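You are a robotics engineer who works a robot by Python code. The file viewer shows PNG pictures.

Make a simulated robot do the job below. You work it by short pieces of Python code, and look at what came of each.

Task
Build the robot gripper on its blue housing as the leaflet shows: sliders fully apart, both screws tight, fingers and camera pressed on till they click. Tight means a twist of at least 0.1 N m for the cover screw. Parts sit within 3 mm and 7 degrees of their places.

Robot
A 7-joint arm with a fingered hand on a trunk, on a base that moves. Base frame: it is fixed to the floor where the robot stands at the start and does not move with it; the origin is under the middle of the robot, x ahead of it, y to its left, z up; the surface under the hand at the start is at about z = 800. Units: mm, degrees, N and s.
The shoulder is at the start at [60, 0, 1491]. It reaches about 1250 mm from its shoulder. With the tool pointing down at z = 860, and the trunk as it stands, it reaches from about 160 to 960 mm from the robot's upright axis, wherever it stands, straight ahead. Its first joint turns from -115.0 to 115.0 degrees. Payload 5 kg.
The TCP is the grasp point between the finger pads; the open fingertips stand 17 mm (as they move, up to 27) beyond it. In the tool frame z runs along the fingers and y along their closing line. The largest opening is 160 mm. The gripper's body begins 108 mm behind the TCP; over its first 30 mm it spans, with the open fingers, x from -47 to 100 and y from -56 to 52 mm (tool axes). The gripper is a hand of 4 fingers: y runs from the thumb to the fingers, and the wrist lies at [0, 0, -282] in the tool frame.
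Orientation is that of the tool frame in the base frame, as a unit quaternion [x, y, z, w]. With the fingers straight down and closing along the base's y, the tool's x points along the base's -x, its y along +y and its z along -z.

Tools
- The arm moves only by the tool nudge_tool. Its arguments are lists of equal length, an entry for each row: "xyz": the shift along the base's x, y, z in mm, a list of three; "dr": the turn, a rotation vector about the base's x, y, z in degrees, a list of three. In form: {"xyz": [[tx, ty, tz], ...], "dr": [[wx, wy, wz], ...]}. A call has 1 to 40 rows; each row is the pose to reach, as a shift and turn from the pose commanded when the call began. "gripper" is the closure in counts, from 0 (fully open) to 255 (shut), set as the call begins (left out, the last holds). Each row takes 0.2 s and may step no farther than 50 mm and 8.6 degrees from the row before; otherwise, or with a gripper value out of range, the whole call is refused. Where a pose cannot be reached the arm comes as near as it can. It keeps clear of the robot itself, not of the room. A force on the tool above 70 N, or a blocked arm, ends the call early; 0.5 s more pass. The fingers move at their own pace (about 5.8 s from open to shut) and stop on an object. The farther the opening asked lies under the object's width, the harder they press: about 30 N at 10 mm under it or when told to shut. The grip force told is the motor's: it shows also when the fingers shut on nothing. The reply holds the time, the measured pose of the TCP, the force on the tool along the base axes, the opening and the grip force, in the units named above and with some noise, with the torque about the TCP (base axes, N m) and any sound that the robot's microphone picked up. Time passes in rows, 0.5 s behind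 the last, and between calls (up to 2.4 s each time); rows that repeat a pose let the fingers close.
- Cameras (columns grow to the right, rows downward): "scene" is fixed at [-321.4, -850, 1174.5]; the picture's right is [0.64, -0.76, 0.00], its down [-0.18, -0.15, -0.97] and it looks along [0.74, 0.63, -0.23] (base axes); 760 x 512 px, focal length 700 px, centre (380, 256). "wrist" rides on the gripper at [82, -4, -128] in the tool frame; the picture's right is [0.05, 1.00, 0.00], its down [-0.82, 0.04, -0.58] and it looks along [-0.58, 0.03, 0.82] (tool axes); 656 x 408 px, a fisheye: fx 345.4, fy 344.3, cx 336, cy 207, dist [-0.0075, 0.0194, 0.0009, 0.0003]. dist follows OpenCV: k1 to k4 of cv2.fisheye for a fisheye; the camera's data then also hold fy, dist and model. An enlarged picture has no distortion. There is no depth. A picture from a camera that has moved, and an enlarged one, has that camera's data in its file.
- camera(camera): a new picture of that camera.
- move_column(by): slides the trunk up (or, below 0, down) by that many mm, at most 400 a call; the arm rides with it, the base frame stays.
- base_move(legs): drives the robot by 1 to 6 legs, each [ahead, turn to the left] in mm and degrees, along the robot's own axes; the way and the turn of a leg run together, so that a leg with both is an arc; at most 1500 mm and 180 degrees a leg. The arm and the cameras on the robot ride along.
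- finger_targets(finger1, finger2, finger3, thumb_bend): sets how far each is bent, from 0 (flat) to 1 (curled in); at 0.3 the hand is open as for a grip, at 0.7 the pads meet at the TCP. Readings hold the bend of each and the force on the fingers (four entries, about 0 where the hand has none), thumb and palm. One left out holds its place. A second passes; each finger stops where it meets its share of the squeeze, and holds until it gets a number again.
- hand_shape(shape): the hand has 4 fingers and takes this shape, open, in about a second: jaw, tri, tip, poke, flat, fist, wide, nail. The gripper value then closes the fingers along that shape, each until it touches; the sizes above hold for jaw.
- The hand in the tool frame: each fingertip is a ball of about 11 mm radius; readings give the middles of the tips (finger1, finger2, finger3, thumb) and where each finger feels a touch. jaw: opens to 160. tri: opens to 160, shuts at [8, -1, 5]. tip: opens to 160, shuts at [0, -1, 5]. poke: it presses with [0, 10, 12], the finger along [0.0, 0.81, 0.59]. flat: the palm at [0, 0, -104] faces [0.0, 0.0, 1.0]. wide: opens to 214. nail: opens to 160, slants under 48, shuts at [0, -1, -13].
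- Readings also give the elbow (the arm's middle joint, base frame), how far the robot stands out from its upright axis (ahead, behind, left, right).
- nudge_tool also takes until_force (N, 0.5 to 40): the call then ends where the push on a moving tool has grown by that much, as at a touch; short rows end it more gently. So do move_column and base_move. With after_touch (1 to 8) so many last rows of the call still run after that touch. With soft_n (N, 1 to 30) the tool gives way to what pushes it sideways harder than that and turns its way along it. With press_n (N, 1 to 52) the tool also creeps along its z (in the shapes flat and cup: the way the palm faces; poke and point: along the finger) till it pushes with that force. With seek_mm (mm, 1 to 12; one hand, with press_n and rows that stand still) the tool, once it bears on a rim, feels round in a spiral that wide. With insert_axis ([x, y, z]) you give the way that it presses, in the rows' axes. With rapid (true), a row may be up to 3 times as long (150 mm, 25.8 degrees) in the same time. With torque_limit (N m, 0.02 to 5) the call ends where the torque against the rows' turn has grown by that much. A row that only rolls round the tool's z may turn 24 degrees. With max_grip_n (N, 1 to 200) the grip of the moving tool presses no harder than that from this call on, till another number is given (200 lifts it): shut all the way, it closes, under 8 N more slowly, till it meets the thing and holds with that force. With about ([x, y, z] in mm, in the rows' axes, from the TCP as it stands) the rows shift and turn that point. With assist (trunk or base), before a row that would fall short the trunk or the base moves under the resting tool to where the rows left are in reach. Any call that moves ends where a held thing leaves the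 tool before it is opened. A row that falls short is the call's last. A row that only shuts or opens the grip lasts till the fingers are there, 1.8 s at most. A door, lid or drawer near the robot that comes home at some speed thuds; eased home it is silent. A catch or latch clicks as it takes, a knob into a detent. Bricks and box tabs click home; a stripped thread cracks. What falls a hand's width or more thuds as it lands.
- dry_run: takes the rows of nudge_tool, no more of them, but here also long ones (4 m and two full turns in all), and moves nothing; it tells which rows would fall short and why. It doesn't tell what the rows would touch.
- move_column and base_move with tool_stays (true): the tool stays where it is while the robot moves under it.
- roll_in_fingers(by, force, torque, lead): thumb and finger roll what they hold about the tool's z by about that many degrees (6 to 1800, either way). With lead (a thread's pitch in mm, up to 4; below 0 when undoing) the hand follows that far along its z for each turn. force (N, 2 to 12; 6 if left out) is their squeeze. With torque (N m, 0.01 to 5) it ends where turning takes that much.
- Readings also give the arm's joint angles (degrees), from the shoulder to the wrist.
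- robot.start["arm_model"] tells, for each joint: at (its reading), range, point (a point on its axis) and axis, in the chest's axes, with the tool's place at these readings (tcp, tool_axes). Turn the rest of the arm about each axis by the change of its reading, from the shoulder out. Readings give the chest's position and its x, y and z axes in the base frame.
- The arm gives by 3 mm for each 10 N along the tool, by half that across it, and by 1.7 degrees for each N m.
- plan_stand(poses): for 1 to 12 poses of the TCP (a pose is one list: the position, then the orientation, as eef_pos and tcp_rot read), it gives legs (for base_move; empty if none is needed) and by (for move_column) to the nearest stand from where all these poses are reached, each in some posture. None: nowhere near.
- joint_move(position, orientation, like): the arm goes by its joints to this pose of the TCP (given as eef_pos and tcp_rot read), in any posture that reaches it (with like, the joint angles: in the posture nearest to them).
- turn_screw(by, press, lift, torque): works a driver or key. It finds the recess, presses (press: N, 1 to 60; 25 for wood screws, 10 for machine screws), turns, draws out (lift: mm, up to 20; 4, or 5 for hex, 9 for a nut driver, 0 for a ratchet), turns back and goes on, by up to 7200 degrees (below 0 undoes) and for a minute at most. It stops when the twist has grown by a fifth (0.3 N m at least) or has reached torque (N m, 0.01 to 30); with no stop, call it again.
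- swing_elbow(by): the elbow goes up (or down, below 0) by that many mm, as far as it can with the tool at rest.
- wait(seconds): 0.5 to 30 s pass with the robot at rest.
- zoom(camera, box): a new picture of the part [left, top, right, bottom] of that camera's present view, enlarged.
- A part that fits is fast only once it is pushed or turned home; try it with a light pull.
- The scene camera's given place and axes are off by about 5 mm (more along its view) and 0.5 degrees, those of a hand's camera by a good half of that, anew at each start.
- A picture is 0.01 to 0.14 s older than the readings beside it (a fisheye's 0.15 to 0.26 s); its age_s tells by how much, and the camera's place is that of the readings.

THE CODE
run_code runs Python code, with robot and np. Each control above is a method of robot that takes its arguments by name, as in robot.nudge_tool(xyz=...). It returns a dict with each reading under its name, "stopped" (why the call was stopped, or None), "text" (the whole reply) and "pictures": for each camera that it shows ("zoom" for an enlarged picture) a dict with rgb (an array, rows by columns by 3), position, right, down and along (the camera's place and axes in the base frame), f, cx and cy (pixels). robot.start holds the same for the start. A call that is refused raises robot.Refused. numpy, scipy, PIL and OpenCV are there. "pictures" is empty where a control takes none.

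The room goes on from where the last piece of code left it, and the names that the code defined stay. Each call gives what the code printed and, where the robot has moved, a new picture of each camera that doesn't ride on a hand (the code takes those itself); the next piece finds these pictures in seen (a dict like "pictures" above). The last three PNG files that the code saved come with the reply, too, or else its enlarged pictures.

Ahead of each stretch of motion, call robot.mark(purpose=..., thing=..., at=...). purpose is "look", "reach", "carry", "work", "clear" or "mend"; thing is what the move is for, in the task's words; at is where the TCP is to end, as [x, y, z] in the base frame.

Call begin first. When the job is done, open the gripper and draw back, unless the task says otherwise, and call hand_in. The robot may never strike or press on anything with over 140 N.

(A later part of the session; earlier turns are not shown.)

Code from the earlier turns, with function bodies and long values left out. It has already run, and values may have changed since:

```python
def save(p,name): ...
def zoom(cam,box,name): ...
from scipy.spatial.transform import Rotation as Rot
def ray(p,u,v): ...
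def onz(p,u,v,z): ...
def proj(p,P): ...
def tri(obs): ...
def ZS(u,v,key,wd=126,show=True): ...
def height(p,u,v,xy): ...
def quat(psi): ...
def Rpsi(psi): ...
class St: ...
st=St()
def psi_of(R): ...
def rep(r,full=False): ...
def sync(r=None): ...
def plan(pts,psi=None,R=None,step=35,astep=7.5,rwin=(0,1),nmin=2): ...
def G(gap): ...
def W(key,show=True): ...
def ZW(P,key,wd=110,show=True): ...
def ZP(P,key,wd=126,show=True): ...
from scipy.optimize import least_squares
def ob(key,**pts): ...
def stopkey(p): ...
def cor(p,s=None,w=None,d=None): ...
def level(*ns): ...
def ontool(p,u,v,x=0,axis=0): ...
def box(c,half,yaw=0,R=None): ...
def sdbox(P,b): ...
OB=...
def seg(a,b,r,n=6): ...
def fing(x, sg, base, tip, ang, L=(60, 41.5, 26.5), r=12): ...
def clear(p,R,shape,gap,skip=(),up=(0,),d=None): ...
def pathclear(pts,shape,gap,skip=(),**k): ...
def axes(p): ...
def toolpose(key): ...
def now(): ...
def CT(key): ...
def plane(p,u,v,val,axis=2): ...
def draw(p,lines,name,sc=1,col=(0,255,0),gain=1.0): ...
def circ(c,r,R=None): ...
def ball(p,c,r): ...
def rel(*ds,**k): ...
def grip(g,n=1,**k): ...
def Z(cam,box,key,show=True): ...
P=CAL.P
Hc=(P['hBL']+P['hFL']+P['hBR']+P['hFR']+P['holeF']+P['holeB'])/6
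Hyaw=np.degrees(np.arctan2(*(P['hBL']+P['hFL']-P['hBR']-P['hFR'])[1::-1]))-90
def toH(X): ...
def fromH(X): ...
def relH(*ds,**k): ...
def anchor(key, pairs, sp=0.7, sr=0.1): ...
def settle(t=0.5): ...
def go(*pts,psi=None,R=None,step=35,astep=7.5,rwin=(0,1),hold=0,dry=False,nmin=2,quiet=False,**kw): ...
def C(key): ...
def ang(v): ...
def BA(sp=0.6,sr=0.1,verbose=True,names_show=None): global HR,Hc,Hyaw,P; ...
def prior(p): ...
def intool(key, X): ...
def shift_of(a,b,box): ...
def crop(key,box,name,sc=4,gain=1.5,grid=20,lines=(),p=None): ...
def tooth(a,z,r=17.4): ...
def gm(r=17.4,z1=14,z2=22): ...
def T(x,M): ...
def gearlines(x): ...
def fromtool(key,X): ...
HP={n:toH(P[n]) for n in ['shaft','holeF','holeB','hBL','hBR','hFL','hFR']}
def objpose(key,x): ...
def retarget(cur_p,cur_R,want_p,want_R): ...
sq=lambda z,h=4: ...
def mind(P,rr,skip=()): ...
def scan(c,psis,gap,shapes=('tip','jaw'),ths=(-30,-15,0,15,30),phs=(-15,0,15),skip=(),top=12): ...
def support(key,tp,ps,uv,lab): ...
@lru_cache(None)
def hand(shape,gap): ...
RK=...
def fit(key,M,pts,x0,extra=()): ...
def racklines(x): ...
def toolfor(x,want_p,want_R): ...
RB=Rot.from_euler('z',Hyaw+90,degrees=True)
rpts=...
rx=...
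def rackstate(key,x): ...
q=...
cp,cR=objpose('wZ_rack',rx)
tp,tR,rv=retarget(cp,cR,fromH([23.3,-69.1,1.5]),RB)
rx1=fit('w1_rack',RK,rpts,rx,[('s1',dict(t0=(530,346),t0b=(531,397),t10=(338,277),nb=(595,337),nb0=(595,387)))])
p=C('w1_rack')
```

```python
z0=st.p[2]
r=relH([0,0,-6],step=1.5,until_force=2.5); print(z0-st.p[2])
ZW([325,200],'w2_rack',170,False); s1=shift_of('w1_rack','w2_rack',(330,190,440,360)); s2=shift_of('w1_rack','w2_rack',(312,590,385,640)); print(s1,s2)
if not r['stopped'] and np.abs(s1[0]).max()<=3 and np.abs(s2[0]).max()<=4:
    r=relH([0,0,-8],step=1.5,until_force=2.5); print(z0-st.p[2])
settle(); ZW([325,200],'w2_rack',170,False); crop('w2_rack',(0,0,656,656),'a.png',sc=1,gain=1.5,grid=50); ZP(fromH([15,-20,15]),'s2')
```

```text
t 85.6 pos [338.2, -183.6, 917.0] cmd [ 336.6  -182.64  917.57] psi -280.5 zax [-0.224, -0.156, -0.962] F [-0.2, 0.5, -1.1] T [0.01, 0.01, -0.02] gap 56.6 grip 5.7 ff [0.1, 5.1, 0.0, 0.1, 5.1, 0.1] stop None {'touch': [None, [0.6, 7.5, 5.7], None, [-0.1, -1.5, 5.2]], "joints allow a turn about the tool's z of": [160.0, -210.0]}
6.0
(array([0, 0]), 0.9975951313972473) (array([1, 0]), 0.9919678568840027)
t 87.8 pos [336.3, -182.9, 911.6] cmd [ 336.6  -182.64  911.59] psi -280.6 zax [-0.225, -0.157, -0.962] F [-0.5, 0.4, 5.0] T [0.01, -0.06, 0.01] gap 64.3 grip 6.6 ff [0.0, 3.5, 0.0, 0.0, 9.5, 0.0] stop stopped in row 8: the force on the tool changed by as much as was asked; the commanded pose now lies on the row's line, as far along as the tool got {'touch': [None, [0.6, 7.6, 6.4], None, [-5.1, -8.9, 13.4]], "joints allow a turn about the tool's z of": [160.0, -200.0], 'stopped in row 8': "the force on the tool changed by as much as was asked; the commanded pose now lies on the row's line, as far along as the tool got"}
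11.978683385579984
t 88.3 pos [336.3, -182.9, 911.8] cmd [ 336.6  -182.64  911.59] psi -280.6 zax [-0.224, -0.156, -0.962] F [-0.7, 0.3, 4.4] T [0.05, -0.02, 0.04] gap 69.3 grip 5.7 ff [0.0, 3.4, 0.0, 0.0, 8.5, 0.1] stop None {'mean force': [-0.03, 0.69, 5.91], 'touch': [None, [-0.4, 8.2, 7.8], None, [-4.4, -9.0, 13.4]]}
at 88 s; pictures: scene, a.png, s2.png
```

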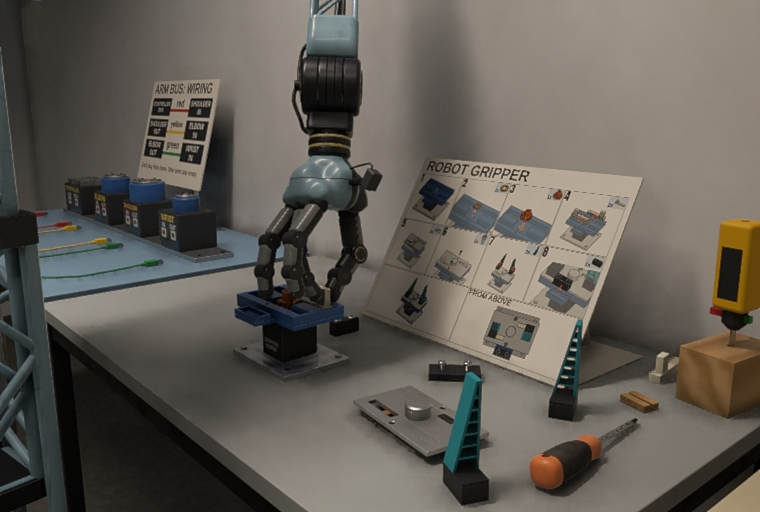

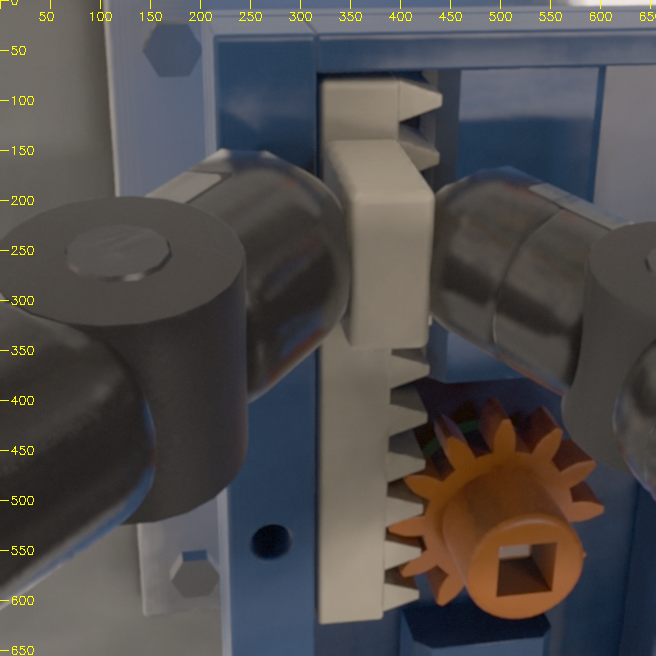

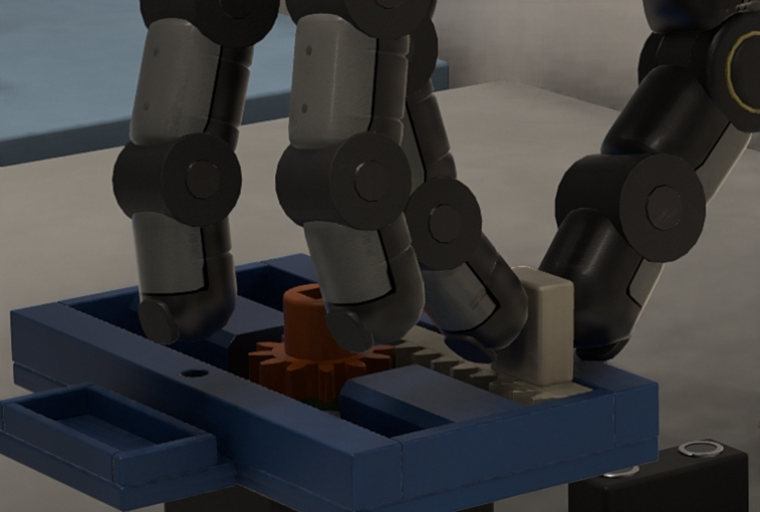

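```python
robot.mark(purpose='clear',thing='slider',at=[339,-183,955])
r=robot.finger_targets(finger2=0.61,thumb_bend=0.68); rep(r); print(r['fingertips'],r['bend'])
r=relH([1.5,0,4],[3,0,20],[3,0,42],step=9)
settle(); ZW([330,190],'w3_house',260); ZP(fromH([0,0,5]),'s3'); print(st.last['fingertips'],st.last['bend'])
```

```text
t 89.4 pos [336.8, -182.2, 909.4] cmd [ 336.6  -182.64  911.59] psi -280.6 zax [-0.225, -0.157, -0.962] F [-0.6, 0.0, -0.5] T [-0.02, 0.01, -0.05] gap 73.7 grip 0.1 ff [0.0, 0.1, 0.0, 0.0, 0.0, 0.1] stop None {'mean force': [-0.35, -0.02, 1.01]}
[[29.8, 65.5, 6.0], [-0.5, 27.1, 7.3], [-30.6, 78.3, 5.9], [1.1, -18.2, 4.3]] [0.42, 0.62, 0.36, 0.68]
t 91.4 pos [340.5, -184.2, 952.2] cmd [ 339.56 -183.11  953.59] psi -280.6 zax [-0.225, -0.157, -0.962] F [0.0, -0.3, -0.7] T [-0.03, 0.0, -0.02] gap 73.8 grip 0.1 ff [0.1, 0.0, 0.0, 0.0, 0.1, 0.0] stop None {"joints allow a turn about the tool's z of": [160.0, -260.0]}
t 91.9 pos [340.5, -184.2, 952.1] cmd [ 339.56 -183.11  953.59] psi -280.6 zax [-0.225, -0.157, -0.962] F [0.0, 0.0, 0.6] T [0.02, -0.02, 0.0] gap 73.8 grip 0.0 ff [0.0, 0.1, 0.0, 0.1, 0.1, 0.0] stop None {'mean force': [0.09, 0.02, -0.19]}
[[29.8, 65.5, 6.0], [-0.3, 28.2, 7.2], [-30.6, 78.3, 5.9], [0.3, -17.2, 4.3]] [0.42, 0.61, 0.36, 0.68]
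at 92 s; pictures: scene, w3_house.png, s3.png
```

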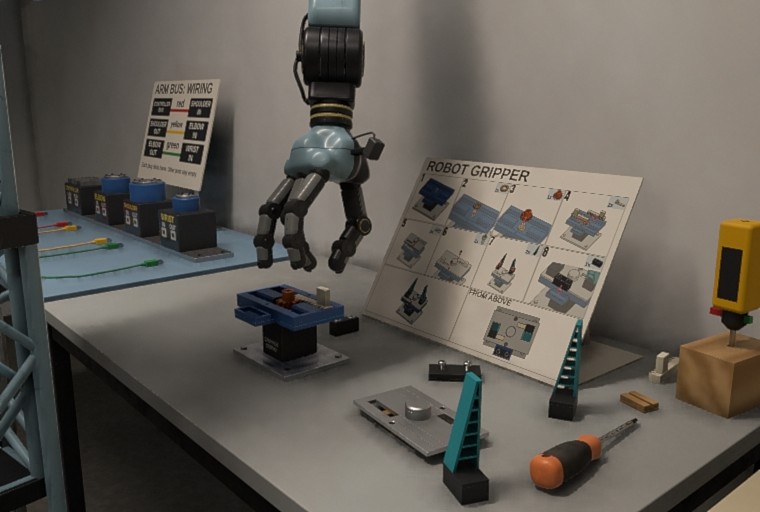

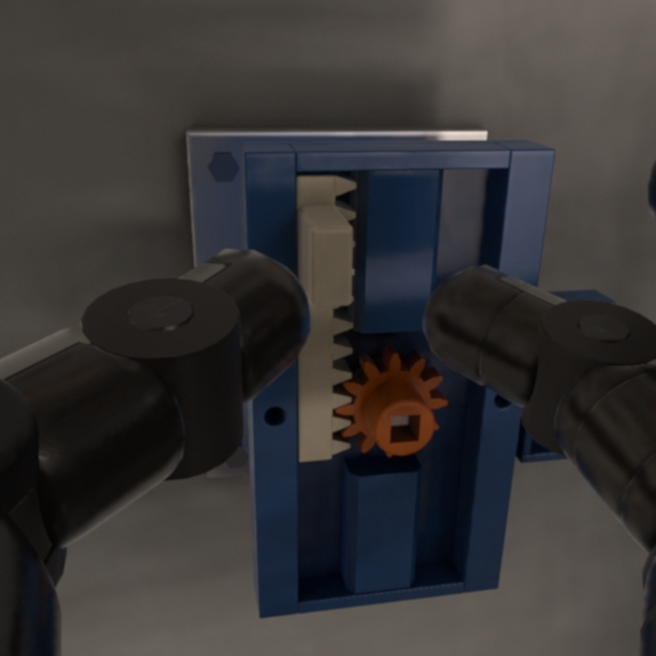

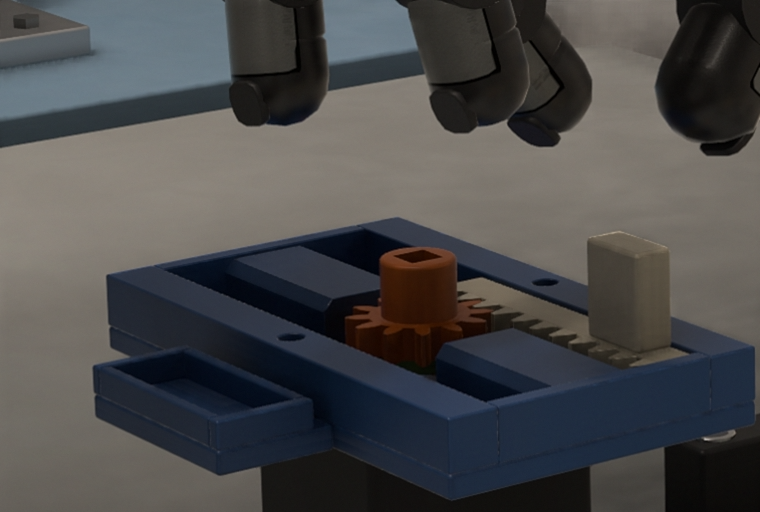

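```python
ob('w3_house',hBR=(245,153),hFR=(555,150),hBL=(260,617),hFL=(498,588),holeB=(275,416))
OB['post2']=box(fromH([23.4,-52,11]),[5,10,12],Hyaw); OB['stand']=box([487.1,-573.5,805],[11.7,19.6,5],-23.5)
Lb=np.array([533.3,-74.5,802.]); La=np.array([460.3,-485.5,802.]); Lc=np.array([609.1,-511.5,1065.7])
e1=(Lb-La); e2=Lc-La; e1-=e2*(e1@e2)/(e2@e2); n=np.cross(e1,e2)
OB['leaflet']=box(La+e1/2+e2/2+1.5*n/np.linalg.norm(n),[np.linalg.norm(e1)/2,np.linalg.norm(e2)/2,2],R=Rot.from_matrix(np.stack([v/np.linalg.norm(v) for v in (e1,e2,n)],1)))
sk=('housing','cover','f1','post2','stand'); out=[]
for yt in (70,78,84):
    HH=np.vstack([hand('jaw',(34,2*(yt-13))),hand('jaw',20)])
    for ps in (-277,-274,-271.4,-268):
      for th in (-6,-3,0,3):
        for ph in (-3,0,3,6):
          R=Rpsi(ps)*Rot.from_euler('XY',[ph,th],degrees=True); p=np.array([613,-566.2,832])-R.apply([0,-yt,4])
          Q=R.apply(HH[:,:3])+p
          Q=np.vstack([Q+[-0.3*max(h-30,0),0,h] for h in range(0,240,15)]); rr=np.tile(HH[:,3],16)
          m=sorted((round(float((sdbox(Q,b)-rr).min())),k) for k,b in OB.items() if k not in sk)[:3]
          out.append((m[0][0],m,yt,ps,th,ph,np.round(p).tolist()))
for yt in (70,78,84):
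    for ph in (-3,0,3,6): print(max(o for o in out if o[2]==yt and o[5]==ph), [o[0] for o in out if o[2:6]==(yt,-271.4,0,ph)])
ZP([560,-570,815],'s4')
```

```text
(-3, [(-3, 'driver'), (0, 'leaflet'), (14, 'block')], 70, -277, -3, -3, [544.0, -558.0, 840.0]) [-12]
(3, [(3, 'driver'), (8, 'leaflet'), (14, 'block')], 70, -277, -6, 0, [543.0, -558.0, 836.0]) [-4]
(6, [(6, 'driver'), (8, 'leaflet'), (10, 'block')], 70, -274, -3, 3, [543.0, -562.0, 832.0]) [3]
(9, [(9, 'block'), (9, 'driver'), (11, 'leaflet')], 70, -274, -3, 6, [543.0, -562.0, 829.0]) [7]
(3, [(3, 'driver'), (9, 'leaflet'), (21, 'block')], 78, -277, -6, -3, [536.0, -557.0, 840.0]) [-4]
(6, [(6, 'driver'), (10, 'leaflet'), (18, 'block')], 78, -274, -3, 0, [535.0, -561.0, 836.0]) [3]
(10, [(10, 'driver'), (12, 'leaflet'), (15, 'block')], 78, -271.4, 0, 3, [535.0, -564.0, 832.0]) [10]
(14, [(14, 'block'), (15, 'driver'), (15, 'leaflet')], 78, -271.4, 0, 6, [535.0, -564.0, 828.0]) [14]
(6, [(6, 'leaflet'), (11, 'driver'), (27, 'block')], 84, -277, -3, -3, [530.0, -556.0, 840.0]) [2]
(9, [(9, 'leaflet'), (14, 'driver'), (23, 'block')], 84, -274, 0, 0, [529.0, -560.0, 836.0]) [9]
(15, [(15, 'driver'), (16, 'leaflet'), (21, 'block')], 84, -271.4, 0, 3, [529.0, -564.0, 832.0]) [15]
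(17, [(17, 'block'), (17, 'leaflet'), (18, 'f2')], 84, -268, 3, 6, [529.0, -569.0, 827.0]) [16]
at 92 s; pictures: s4.png
```

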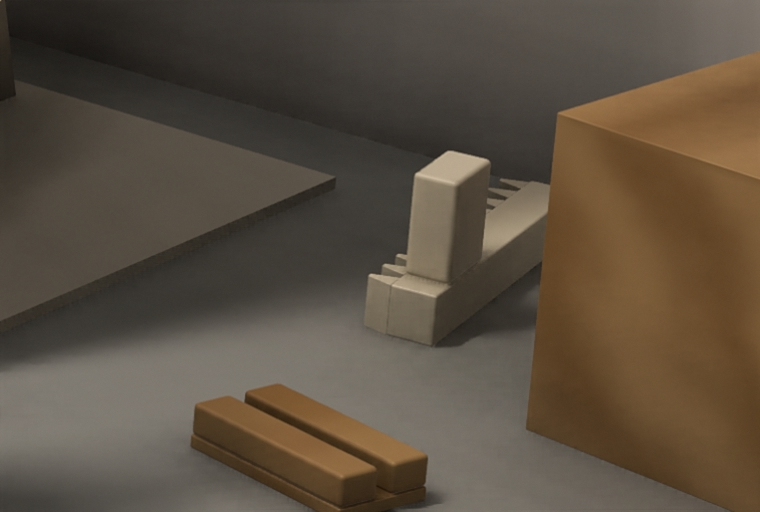

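```python
R1=Rpsi(-271.4)*Rot.from_euler('x',1.8,degrees=True)
pg=np.array([529,-564.2,834.5]); pts=[[385,-330,985],[455,-530,985],[505,-564,940],[520,-564,885]]
print(pathclear(pts,'jaw',(40,142),R=R1,rwin=(0,0.5)))
robot.mark(purpose='reach',thing='slider',at=[529,-564,835])
r=robot.finger_targets(finger1=0.59,finger3=0.59,thumb_bend=0.345); rep(r); print(r['fingertips'],r['bend'])
r=go(*pts[:3],R=R1,step=26,rwin=(0,0.6)); print(r['fingertips'],r['bend'],r['joint angles'],r['elbow'])
settle(); W('w4'); ZP([540,-570,1000],'s4',300)
```

```text
[('driver', 16), ('leaflet', 20), ('f2', 21), ('post2', 32)]
t 93.2 pos [340.5, -184.2, 952.1] cmd [ 339.56 -183.11  953.59] psi -280.6 zax [-0.225, -0.157, -0.962] F [-0.2, 0.2, 0.4] T [-0.02, -0.01, 0.01] gap 79.7 grip 0.1 ff [0.0, 0.0, 0.0, 0.0, 0.1, 0.0] stop None {'mean force': [0.11, 0.04, 0.01]}
[[29.7, 40.3, 6.9], [-0.3, 28.2, 7.2], [-30.0, 52.8, 9.7], [-0.4, -49.9, 8.6]] [0.55, 0.61, 0.48, 0.58]
t 98.0 pos [504.2, -565.7, 939.8] cmd [ 505. -564.  940.] psi -271.3 zax [0.03, 0.004, -1.0] F [-0.9, -1.2, 0.3] T [0.02, 0.0, -0.03] gap 112.9 grip 0.0 ff [0.0, 0.0, 0.0, 0.0, 0.1, 0.0] stop None {"joints allow a turn about the tool's z of": [90.0, -340.0]}
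[[30.7, 31.8, 7.2], [-0.3, 28.2, 7.2], [-30.3, 33.5, 6.4], [0.4, -92.4, 3.0]] [0.59, 0.61, 0.59, 0.34] [29.3, 76.9, -34.3, 85.3, 64.8, 38.7, 85.2] [478.9, -262.6, 1570.9]
t 98.5 pos [504.1, -565.6, 940.0] cmd [ 505. -564.  940.] psi -271.3 zax [0.031, 0.002, -1.0] F [-1.0, -1.2, 0.5] T [0.01, -0.04, -0.01] gap 112.9 grip 0.1 ff [0.1, 0.0, 0.0, 0.1, 0.0, 0.1] stop None {'mean force': [-0.29, -0.08, -0.31]}
at 98 s; pictures: scene, w4.png, s4.png
```

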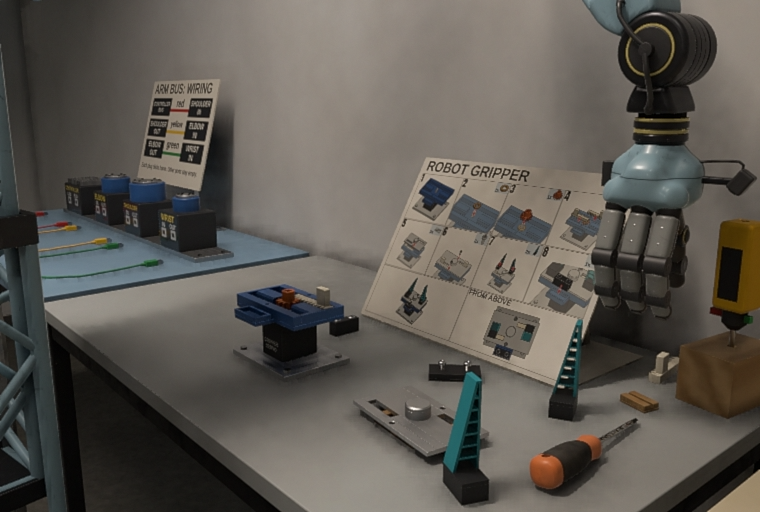

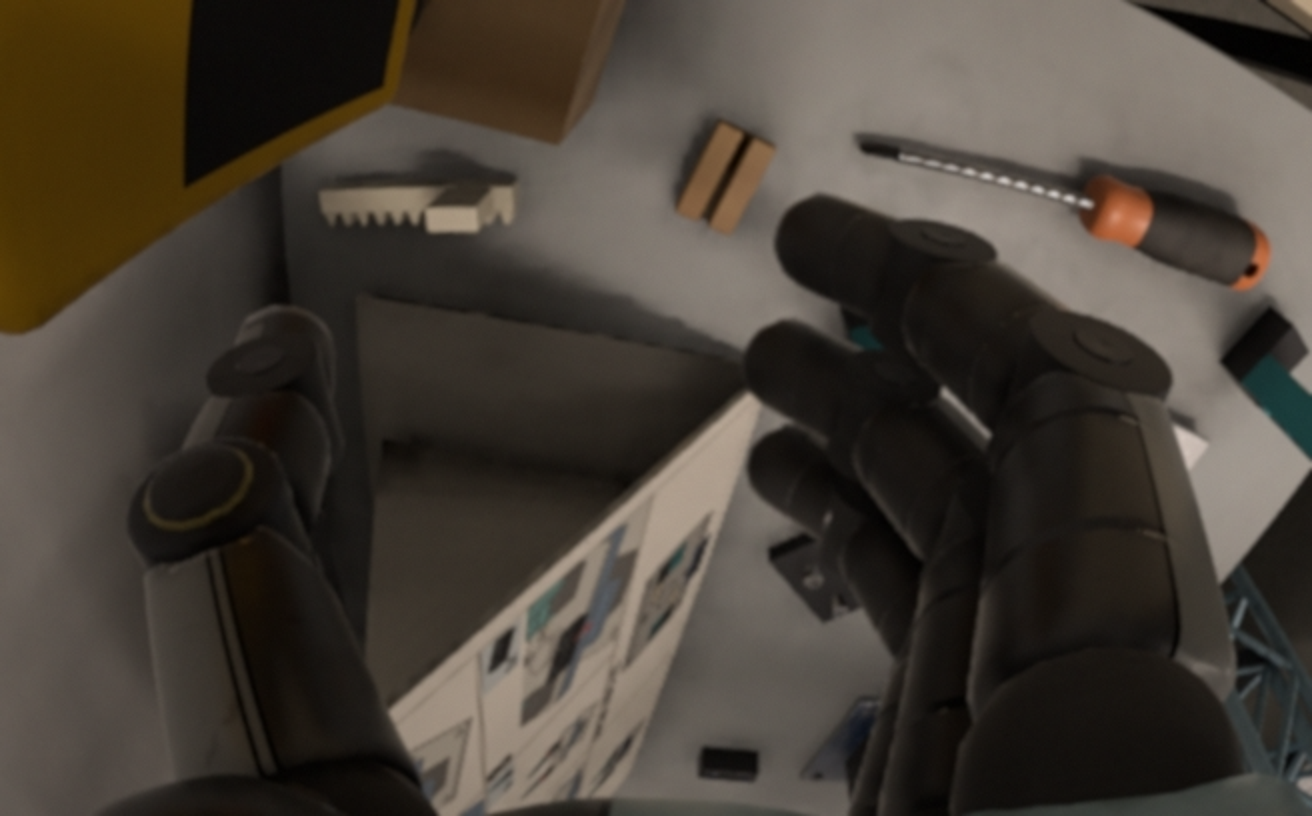

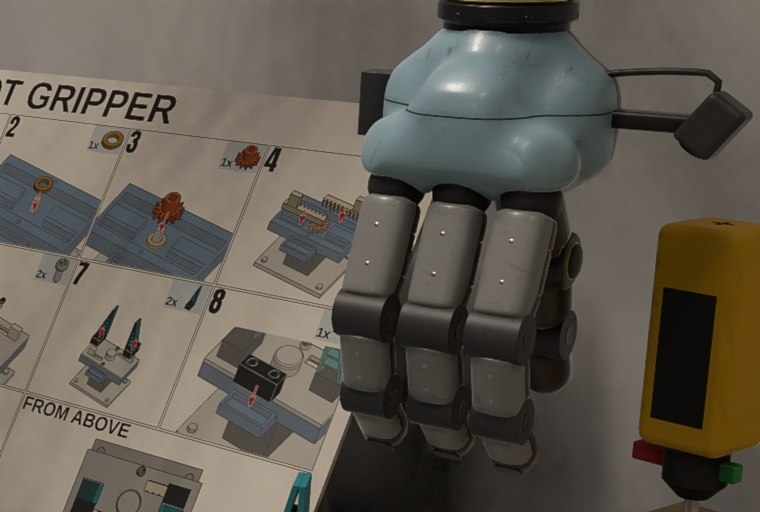

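```python
ZW([210,103],'w4_rack',130,False); crop('w4_rack',(0,0,656,656),'a.png',sc=1,gain=1.5,grid=50)
ZW([125,80],'w4_driver',200)
```

```text
at 98 s; pictures: a.png, w4_driver.png
```

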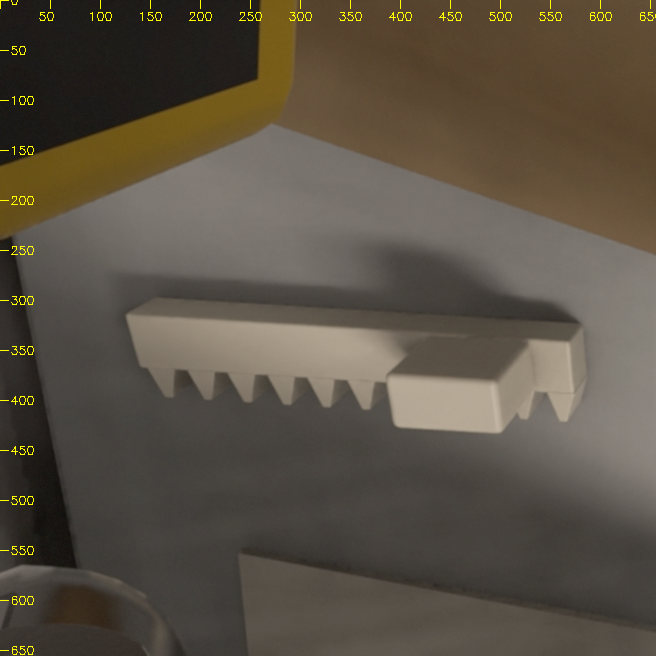

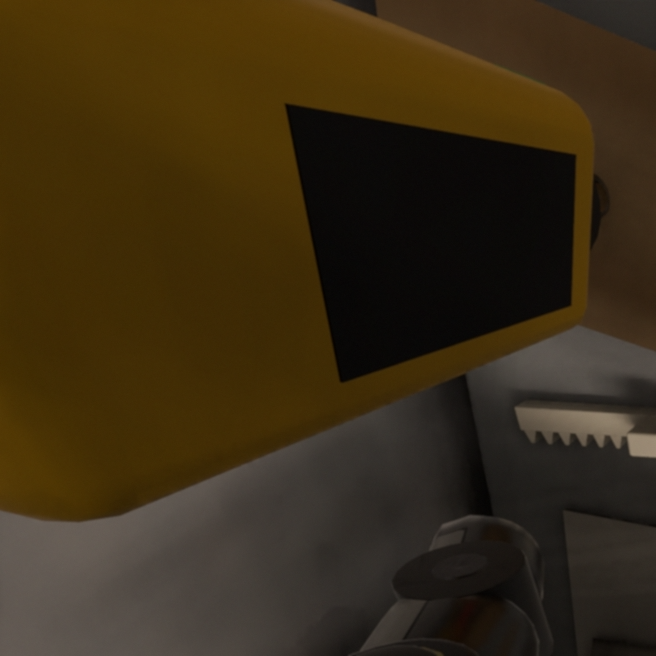

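```python
ob('w4_driver',patchTL=(341,382),patchTR=(286,104),patchBR=(576,155),patchBL=(571,305))
def fit_table(key,M,pts,x0,z=800.3):
    MM=np.array([M[n] for n in pts],float); uv=np.array(list(pts.values()),float); cam=C(key)
    s=least_squares(lambda x:(proj(cam,T(np.r_[x[0],x[1],z,0,0,x[2]],MM))-uv).ravel(),x0); print('table fit',s.x,'rms',np.sqrt(np.mean(s.fun**2)).round(2)); return np.r_[s.x[0],s.x[1],z,0,0,s.x[2]]
x1=fit_table('w4_rack',RK,dict(fb=(126,315),fr=(141,367),t10=(168,396),t9=(208,399),t8=(248,402),t7=(287,404),t6=(327,407),t5=(366,409),t0=(563,421),nb=(570,341),nr=(573,393),nb0=(583,322)),[569,-565,-1.4])
print(proj(C('w4_driver'),[P['patchTL'],P['patchTR'],P['patchBR'],P['patchBL']]))
off=fromtool('w4_rack',[0,0,0])-st.p; print(off)
line=T(x1,[[-45,0,0]])[0]; pg=np.array([line[0],line[1],834.5]); print(pg)
pts=[[516,line[1],890],pg+[0,0,14]]
print(pathclear(pts+[pg],'jaw',(42,159)))
r=go(*pts,step=5,until_force=4)
settle(); W('w5'); ZP([540,-570,900],'s5',280)
```

```text
table fit [ 568.85 -564.03   -1.26] rms 0.69
[[343.37 365.95]
 [292.04  86.39]
 [576.48 145.55]
 [572.56 297.05]]
[-1.   -0.74 -0.47]
[ 523.87 -563.04  834.5 ]
[('stand', 6), ('f2', 14), ('driver', 16), ('leaflet', 19)]
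t 103.4 pos [523.2, -564.4, 847.2] cmd [ 523.87 -563.04  848.5 ] psi -271.3 zax [0.031, 0.002, -1.0] F [-0.5, -0.1, 0.1] T [0.02, 0.01, 0.0] gap 112.9 grip 0.1 ff [0.1, 0.1, 0.0, 0.1, 0.1, 0.0] stop None {"joints allow a turn about the tool's z of": [80.0, -340.0]}
t 103.9 pos [523.3, -564.6, 846.8] cmd [ 523.87 -563.04  848.5 ] psi -271.3 zax [0.031, 0.002, -1.0] F [-0.2, -0.3, 0.3] T [0.0, -0.02, 0.01] gap 112.9 grip 0.1 ff [0.1, 0.1, 0.1, 0.0, 0.0, 0.1] stop None {'mean force': [-0.08, 0.2, -0.12]}
at 104 s; pictures: scene, w5.png, s5.png
```

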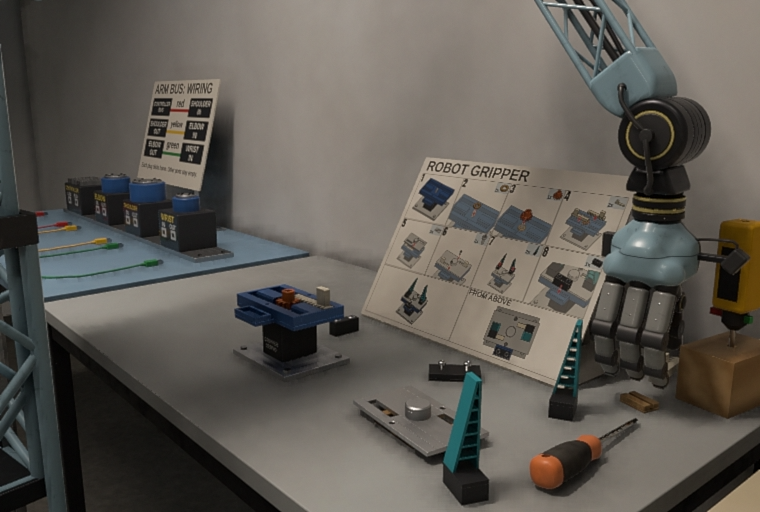

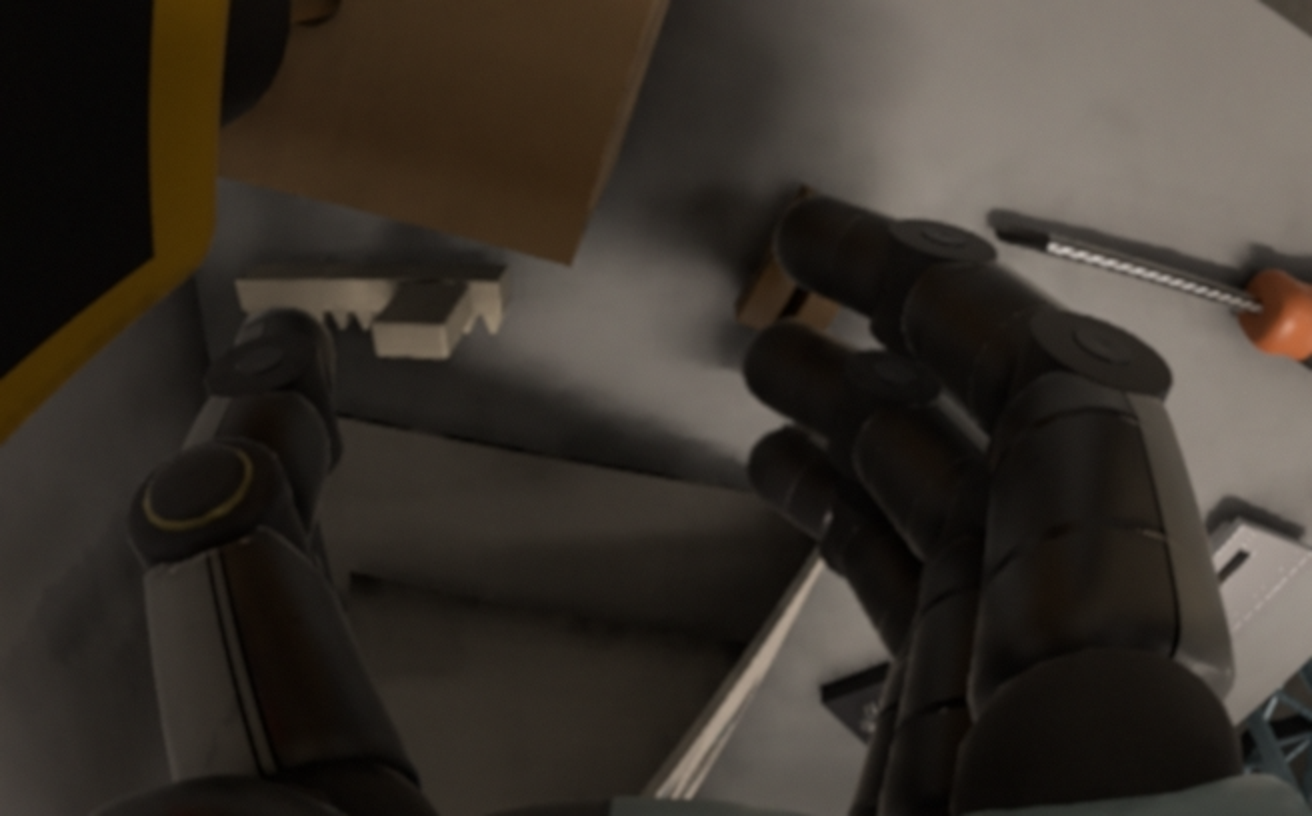

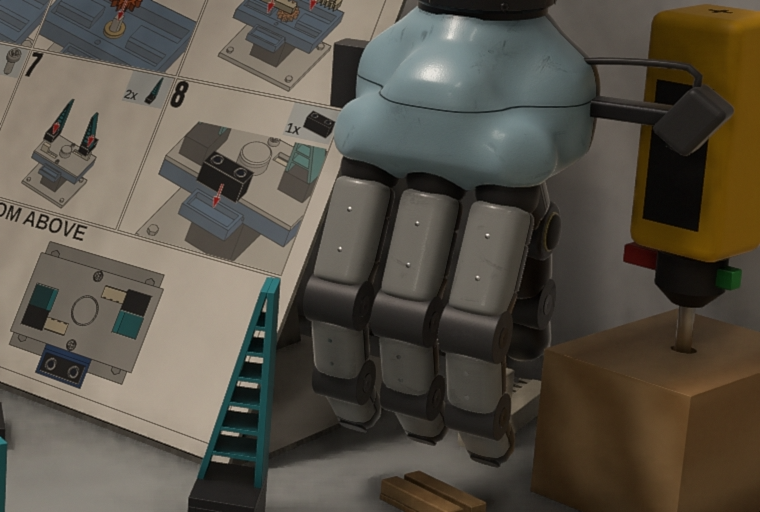

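```python
ZW([180,165],'w5_rack',150,False); p=CT('w5_rack')
crop('w5_rack',(0,0,656,656),'a.png',sc=2,gain=1.8,grid=50,p=p,lines=[ball(p,st.last['fingertips'][3],12)]+[intool('w5_rack',L) for L in racklines(x1)])
print(intool('w5_rack',T(x1,[[27.3,0,36],[7.5,0,36],[85.5,0,12]])),fromtool('w5_rack',[0,0,0]))
```

```text
[[  -0.19  -72.6    13.41]
 [  -0.18  -52.8    12.79]
 [  -0.14 -130.02   39.23]] [ 523.2  -563.21  847.43]
at 104 s; pictures: a.png
```

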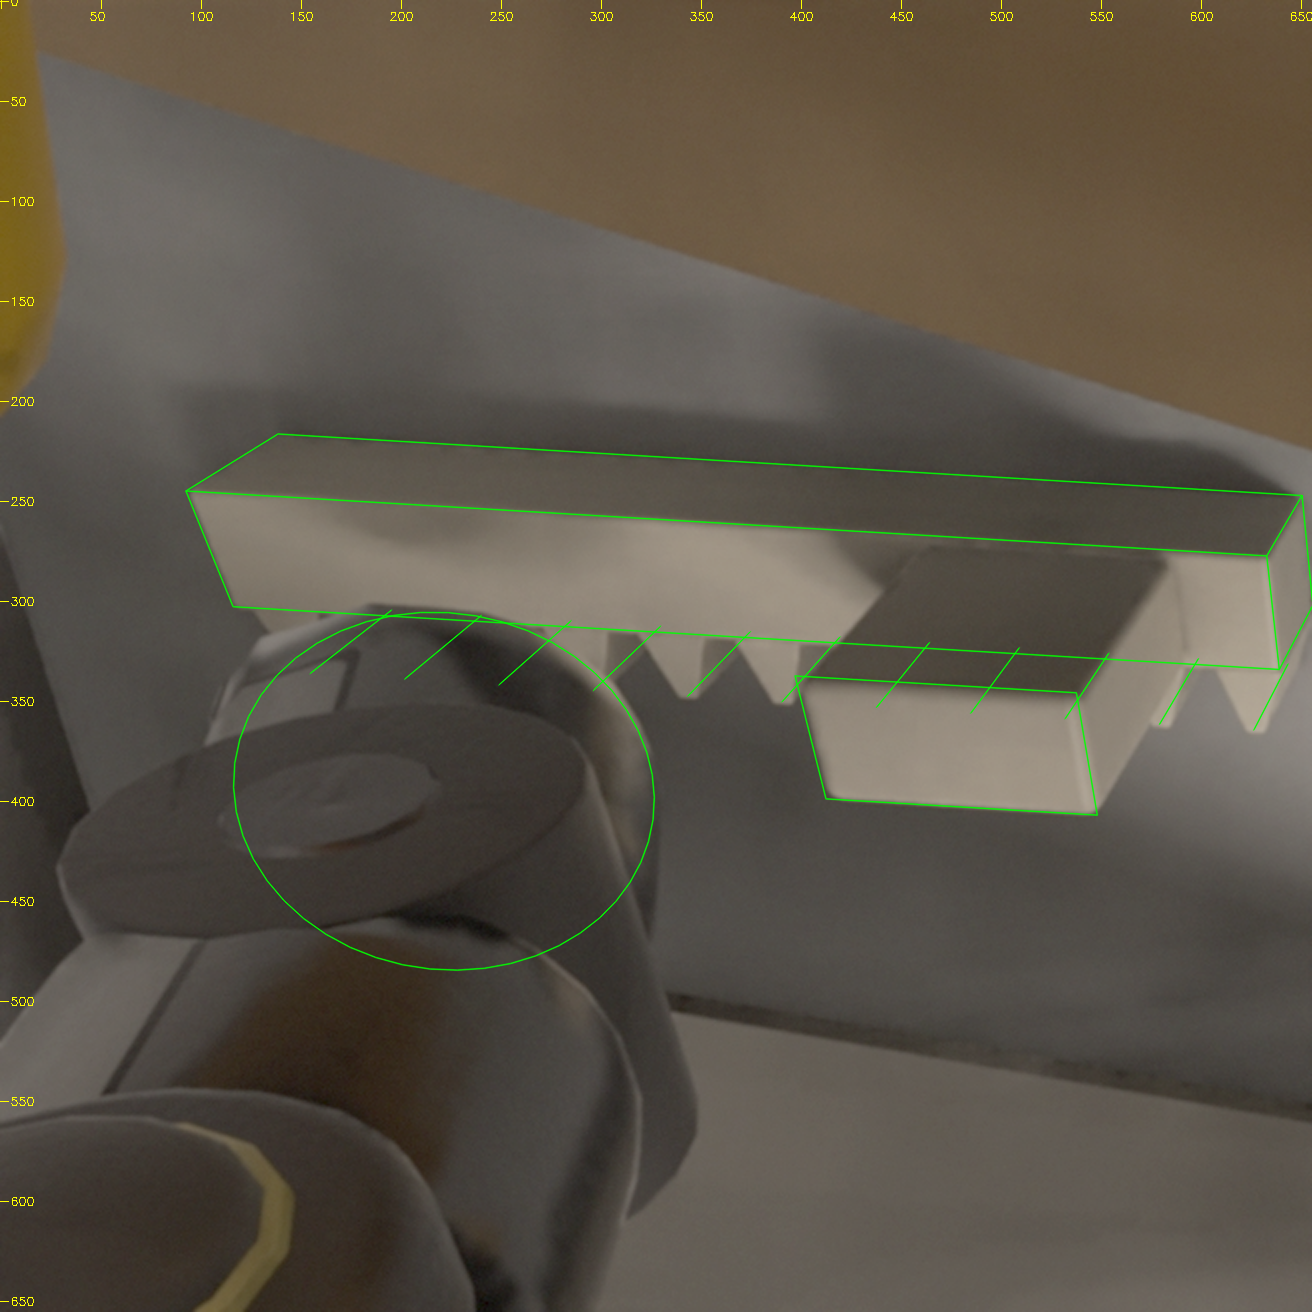

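```python
r=rel([1.5,0.5,-13.5],step=3.5,until_force=4)
robot.mark(purpose='work',thing='slider',at=[float(v) for v in np.round(st.p)])
r=robot.finger_targets(thumb_bend=0.47); rep(r); print(r['fingertips'],r['bend'])
settle(); print(st.last['fingertips'],st.last['bend']); ZW([250,175],'w6_rack',260,False); crop('w6_rack',(0,0,656,656),'a.png',sc=1,gain=1.8,grid=50)
```

```text
t 105.5 pos [526.2, -565.6, 833.2] cmd [ 525.37 -562.54  835.  ] psi -271.3 zax [0.031, 0.002, -1.0] F [-0.4, 0.4, -0.3] T [0.01, -0.01, -0.02] gap 112.9 grip 0.1 ff [0.0, 0.1, 0.0, 0.0, 0.0, 0.0] stop None {"joints allow a turn about the tool's z of": [80.0, -340.0]}
t 106.8 pos [526.3, -565.7, 833.6] cmd [ 525.37 -562.54  835.  ] psi -271.3 zax [0.031, 0.002, -1.0] F [0.3, 0.4, 0.1] T [0.01, -0.01, -0.01] gap 100.5 grip 0.1 ff [0.0, 0.1, 0.0, 0.1, 0.0, 0.0] stop None {'mean force': [-0.28, 0.11, 0.06]}
[[30.7, 31.8, 7.2], [-0.3, 28.2, 7.2], [-30.3, 33.5, 6.4], [0.0, -78.9, 6.5]] [0.59, 0.61, 0.59, 0.38]
t 107.6 pos [526.2, -565.6, 833.5] cmd [ 525.37 -562.54  835.  ] psi -271.3 zax [0.031, 0.002, -1.0] F [0.1, 0.4, -0.3] T [-0.04, -0.03, -0.02] gap 89.3 grip 0.1 ff [0.0, 0.1, 0.1, 0.0, 0.1, 0.1] stop None {'mean force': [0.18, -0.13, 0.17]}
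[[30.7, 31.8, 7.2], [-0.3, 28.2, 7.2], [-30.3, 33.5, 6.4], [-0.1, -67.7, 6.2]] [0.59, 0.61, 0.59, 0.47]
at 108 s; pictures: scene, a.png
```

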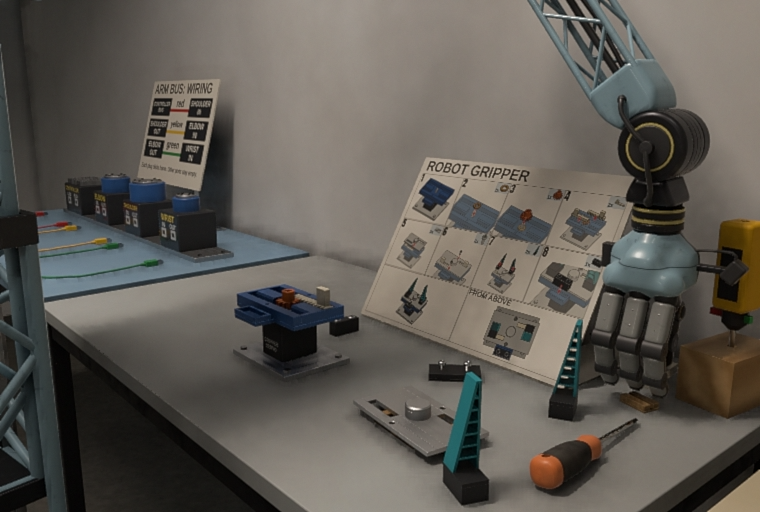

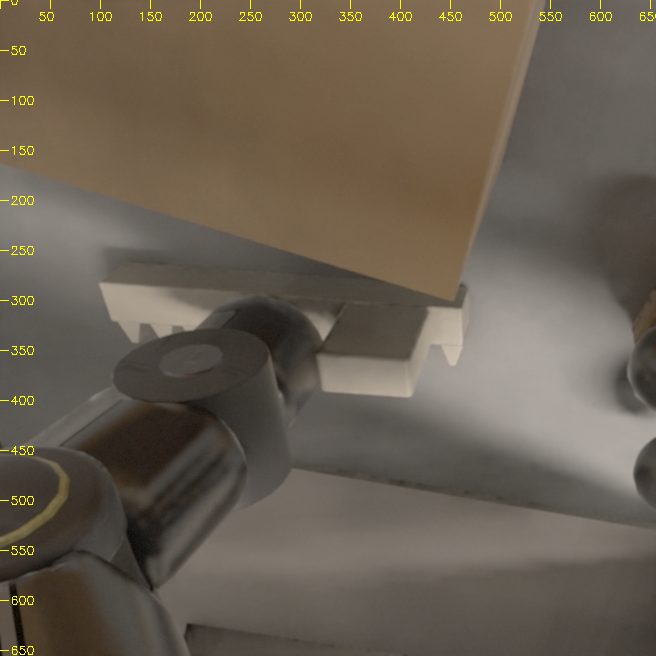

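```python
x1=fit_table('w6_rack',RK,dict(fb=(99,282),t10=(135,343),t0=(453,365),p3=(315,353),p2=(321,392),p1=(411,397),p0=(408,358),fb0=(123,263)),x1[[0,1,5]])
q=intool('w6_rack',T(x1,[[27.3,0,36],[7.5,0,36],[85.5,0,12]])); print(q)
r=rel([0,-(q[0,0]-0.5),1.3],nmin=1)
r=robot.finger_targets(thumb_bend=0.58); rep(r); print(r['fingertips'],r['bend'])
settle(); print(st.last['fingertips'],st.last['bend']); ZW([270,175],'w7_rack',230,False); crop('w7_rack',(0,0,656,656),'a.png',sc=1,gain=1.8,grid=50)
```

```text
table fit [ 547.02 -564.1    -1.92] rms 1.02
[[  -0.12  -49.17   -0.59]
 [  -0.34  -29.38   -1.22]
 [   0.59 -106.58   25.24]]
t 108.8 pos [527.1, -563.4, 834.7] cmd [ 525.37 -561.92  836.3 ] psi -271.3 zax [0.034, -0.0, -0.999] F [-0.3, 0.9, -0.5] T [0.01, 0.0, 0.0] gap 81.0 grip 0.1 ff [0.1, 0.1, 0.1, 0.0, 0.0, 0.1] stop None {"joints allow a turn about the tool's z of": [80.0, -340.0]}
t 109.6 pos [527.1, -563.5, 834.4] cmd [ 525.37 -561.92  836.3 ] psi -271.3 zax [0.031, 0.002, -1.0] F [-0.1, 0.4, -0.7] T [-0.01, 0.02, -0.01] gap 63.4 grip 0.0 ff [0.1, 0.0, 0.0, 0.1, 0.0, 0.0] stop None {'mean force': [0.17, -0.02, 0.22]}
[[30.7, 31.8, 7.2], [-0.3, 28.2, 7.2], [-30.3, 33.5, 6.4], [0.2, -39.6, 4.5]] [0.59, 0.61, 0.59, 0.57]
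t 110.2 pos [527.1, -563.5, 834.4] cmd [ 525.37 -561.92  836.3 ] psi -271.3 zax [0.031, 0.002, -1.0] F [0.0, -0.5, -0.4] T [0.0, 0.0, 0.03] gap 62.9 grip 0.2 ff [0.0, 0.1, 0.0, 0.0, 0.1, 0.0] stop None {'mean force': [-0.05, -0.18, -0.3]}
[[30.7, 31.8, 7.2], [-0.3, 28.2, 7.2], [-30.3, 33.5, 6.4], [0.2, -39.6, 4.5]] [0.59, 0.61, 0.59, 0.57]
at 110 s; pictures: scene, a.png
```

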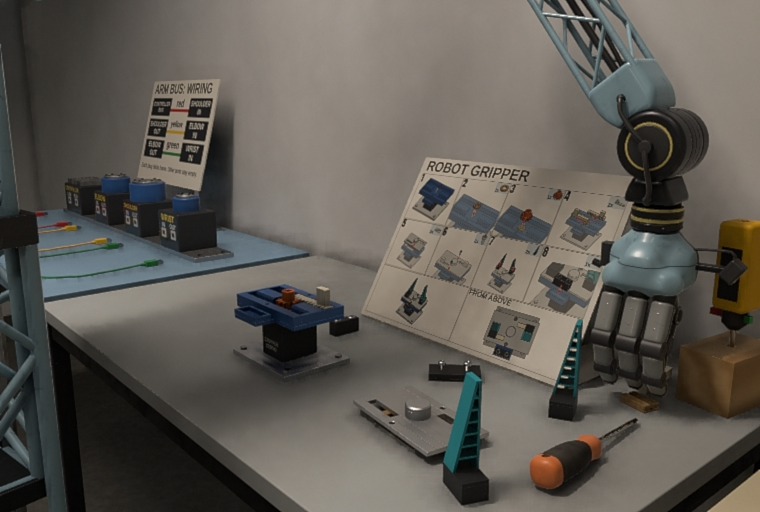

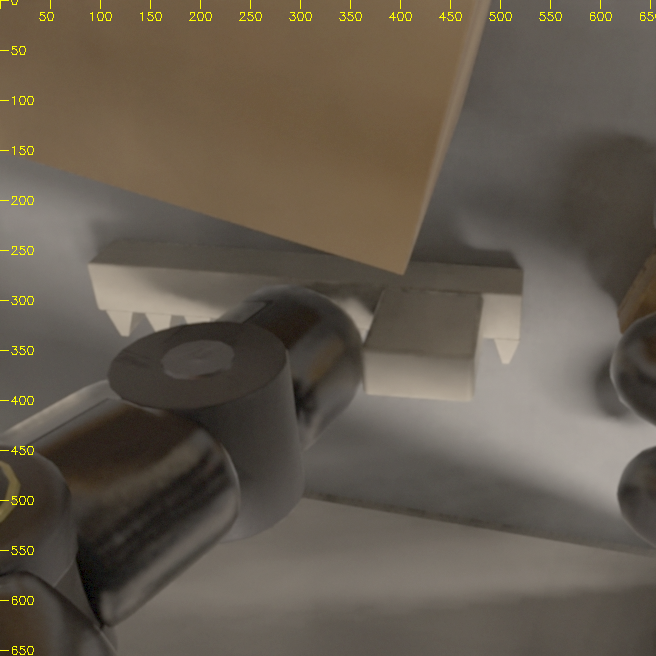

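```python
x1=fit_table('w7_rack',RK,dict(fb=(88,264),fr=(100,309),t10=(124,335),t0=(505,363),p3=(363,349),p2=(366,395),p1=(473,400),p0=(475,355),nb=(521,297),nr=(519,340)),x1[[0,1,5]])
q=intool('w7_rack',T(x1,[[27.3,0,36],[7.5,0,36],[85.5,0,12]])); print(q)
if abs(q[:2,0].mean())<1.5:
    r=grip(255,max_grip_n=10); settle(); print(st.last['fingertips'])
    ZW([270,175],'w8_rack',230,False); crop('w8_rack',(0,0,656,656),'a.png',sc=1,gain=1.8,grid=50)
```

```text
table fit [ 525.66 -563.33   -2.15] rms 1.37
[[  1.02 -27.11  -0.46]
 [  0.72  -7.32  -1.08]
 [  1.94 -84.53  25.34]]
t 112.4 pos [527.1, -563.5, 834.8] cmd [ 525.37 -561.92  836.3 ] psi -271.3 zax [0.031, 0.002, -1.0] F [0.5, 0.4, 2.0] T [-0.02, -0.01, 0.0] gap 12.2 grip 9.8 ff [0.0, 6.6, 0.1, 0.0, 6.6, 0.0] stop None {'mean force': [0.03, -0.18, 0.36], 'touch': [None, [0.0, 8.1, 7.3], None, [-0.8, -11.3, 3.9]], "joints allow a turn about the tool's z of": [80.0, -340.0]}
[[30.1, 6.9, 3.3], [-0.1, 17.0, 7.1], [-30.1, 7.0, 5.0], [-0.6, -20.7, 2.7]]
t 112.9 pos [527.0, -563.6, 835.1] cmd [ 525.37 -561.92  836.3 ] psi -271.3 zax [0.031, 0.002, -1.0] F [-0.5, 0.2, 1.4] T [-0.03, 0.02, 0.04] gap 10.9 grip 9.6 ff [0.1, 6.8, 0.0, 0.1, 6.7, 0.0] stop None {'mean force': [-0.28, 0.11, 1.13], 'touch': [None, [-0.1, 8.3, 7.5], None, [0.3, -11.2, 4.1]]}
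[[29.9, 5.6, 4.5], [-0.1, 17.0, 7.1], [-30.3, 6.5, 5.3], [0.0, -21.7, 4.3]]
at 113 s; pictures: scene, a.png
```

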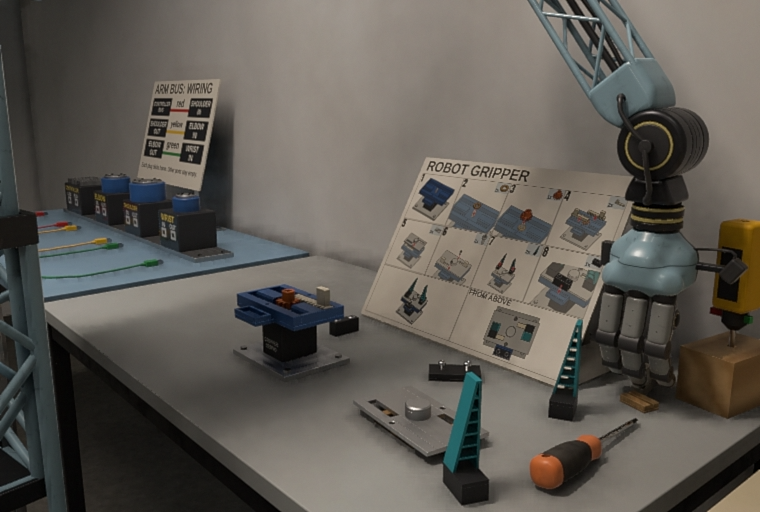

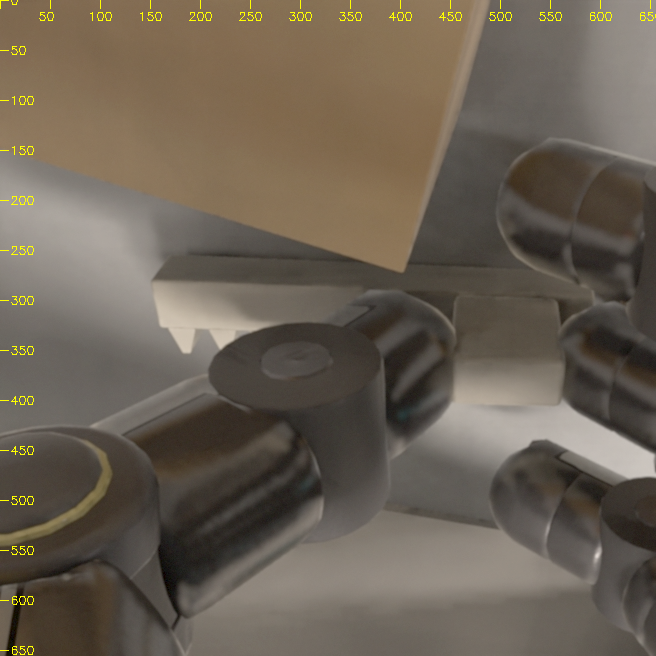

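```python
robot.mark(purpose='carry',thing='slider',at=[float(v) for v in np.round(fromH([-23.4,51,24]))])
r=go(st.p+[-1,0,14],[516,-563,890],[500,-562,945],step=12)
settle(); ZW([270,175],'w9_rack',230,False); crop('w9_rack',(100,200,656,460),'a.png',sc=2,gain=1.6,grid=20); ZP([520,-562,925],'s9')
```

```text
t 115.7 pos [500.4, -564.2, 944.8] cmd [ 500. -562.  945.] psi -271.3 zax [0.034, 0.002, -0.999] F [-0.2, -0.9, 0.0] T [0.01, -0.03, -0.02] gap 10.7 grip 10.1 ff [0.0, 7.6, 0.0, 0.1, 7.4, 0.0] stop None {'touch': [None, [-0.4, 8.8, 7.1], None, [0.0, -10.9, 4.2]], "joints allow a turn about the tool's z of": [90.0, -340.0]}
t 116.2 pos [500.4, -564.3, 944.7] cmd [ 500. -562.  945.] psi -271.3 zax [0.031, 0.002, -1.0] F [0.0, 0.2, 0.5] T [0.0, -0.03, -0.03] gap 10.7 grip 9.8 ff [0.0, 7.5, 0.1, 0.0, 7.4, 0.0] stop None {'mean force': [0.25, 0.16, -0.59], 'touch': [None, [0.2, 9.5, 6.4], None, [0.3, -10.8, 3.8]]}
at 116 s; pictures: scene, a.png, s9.png
```

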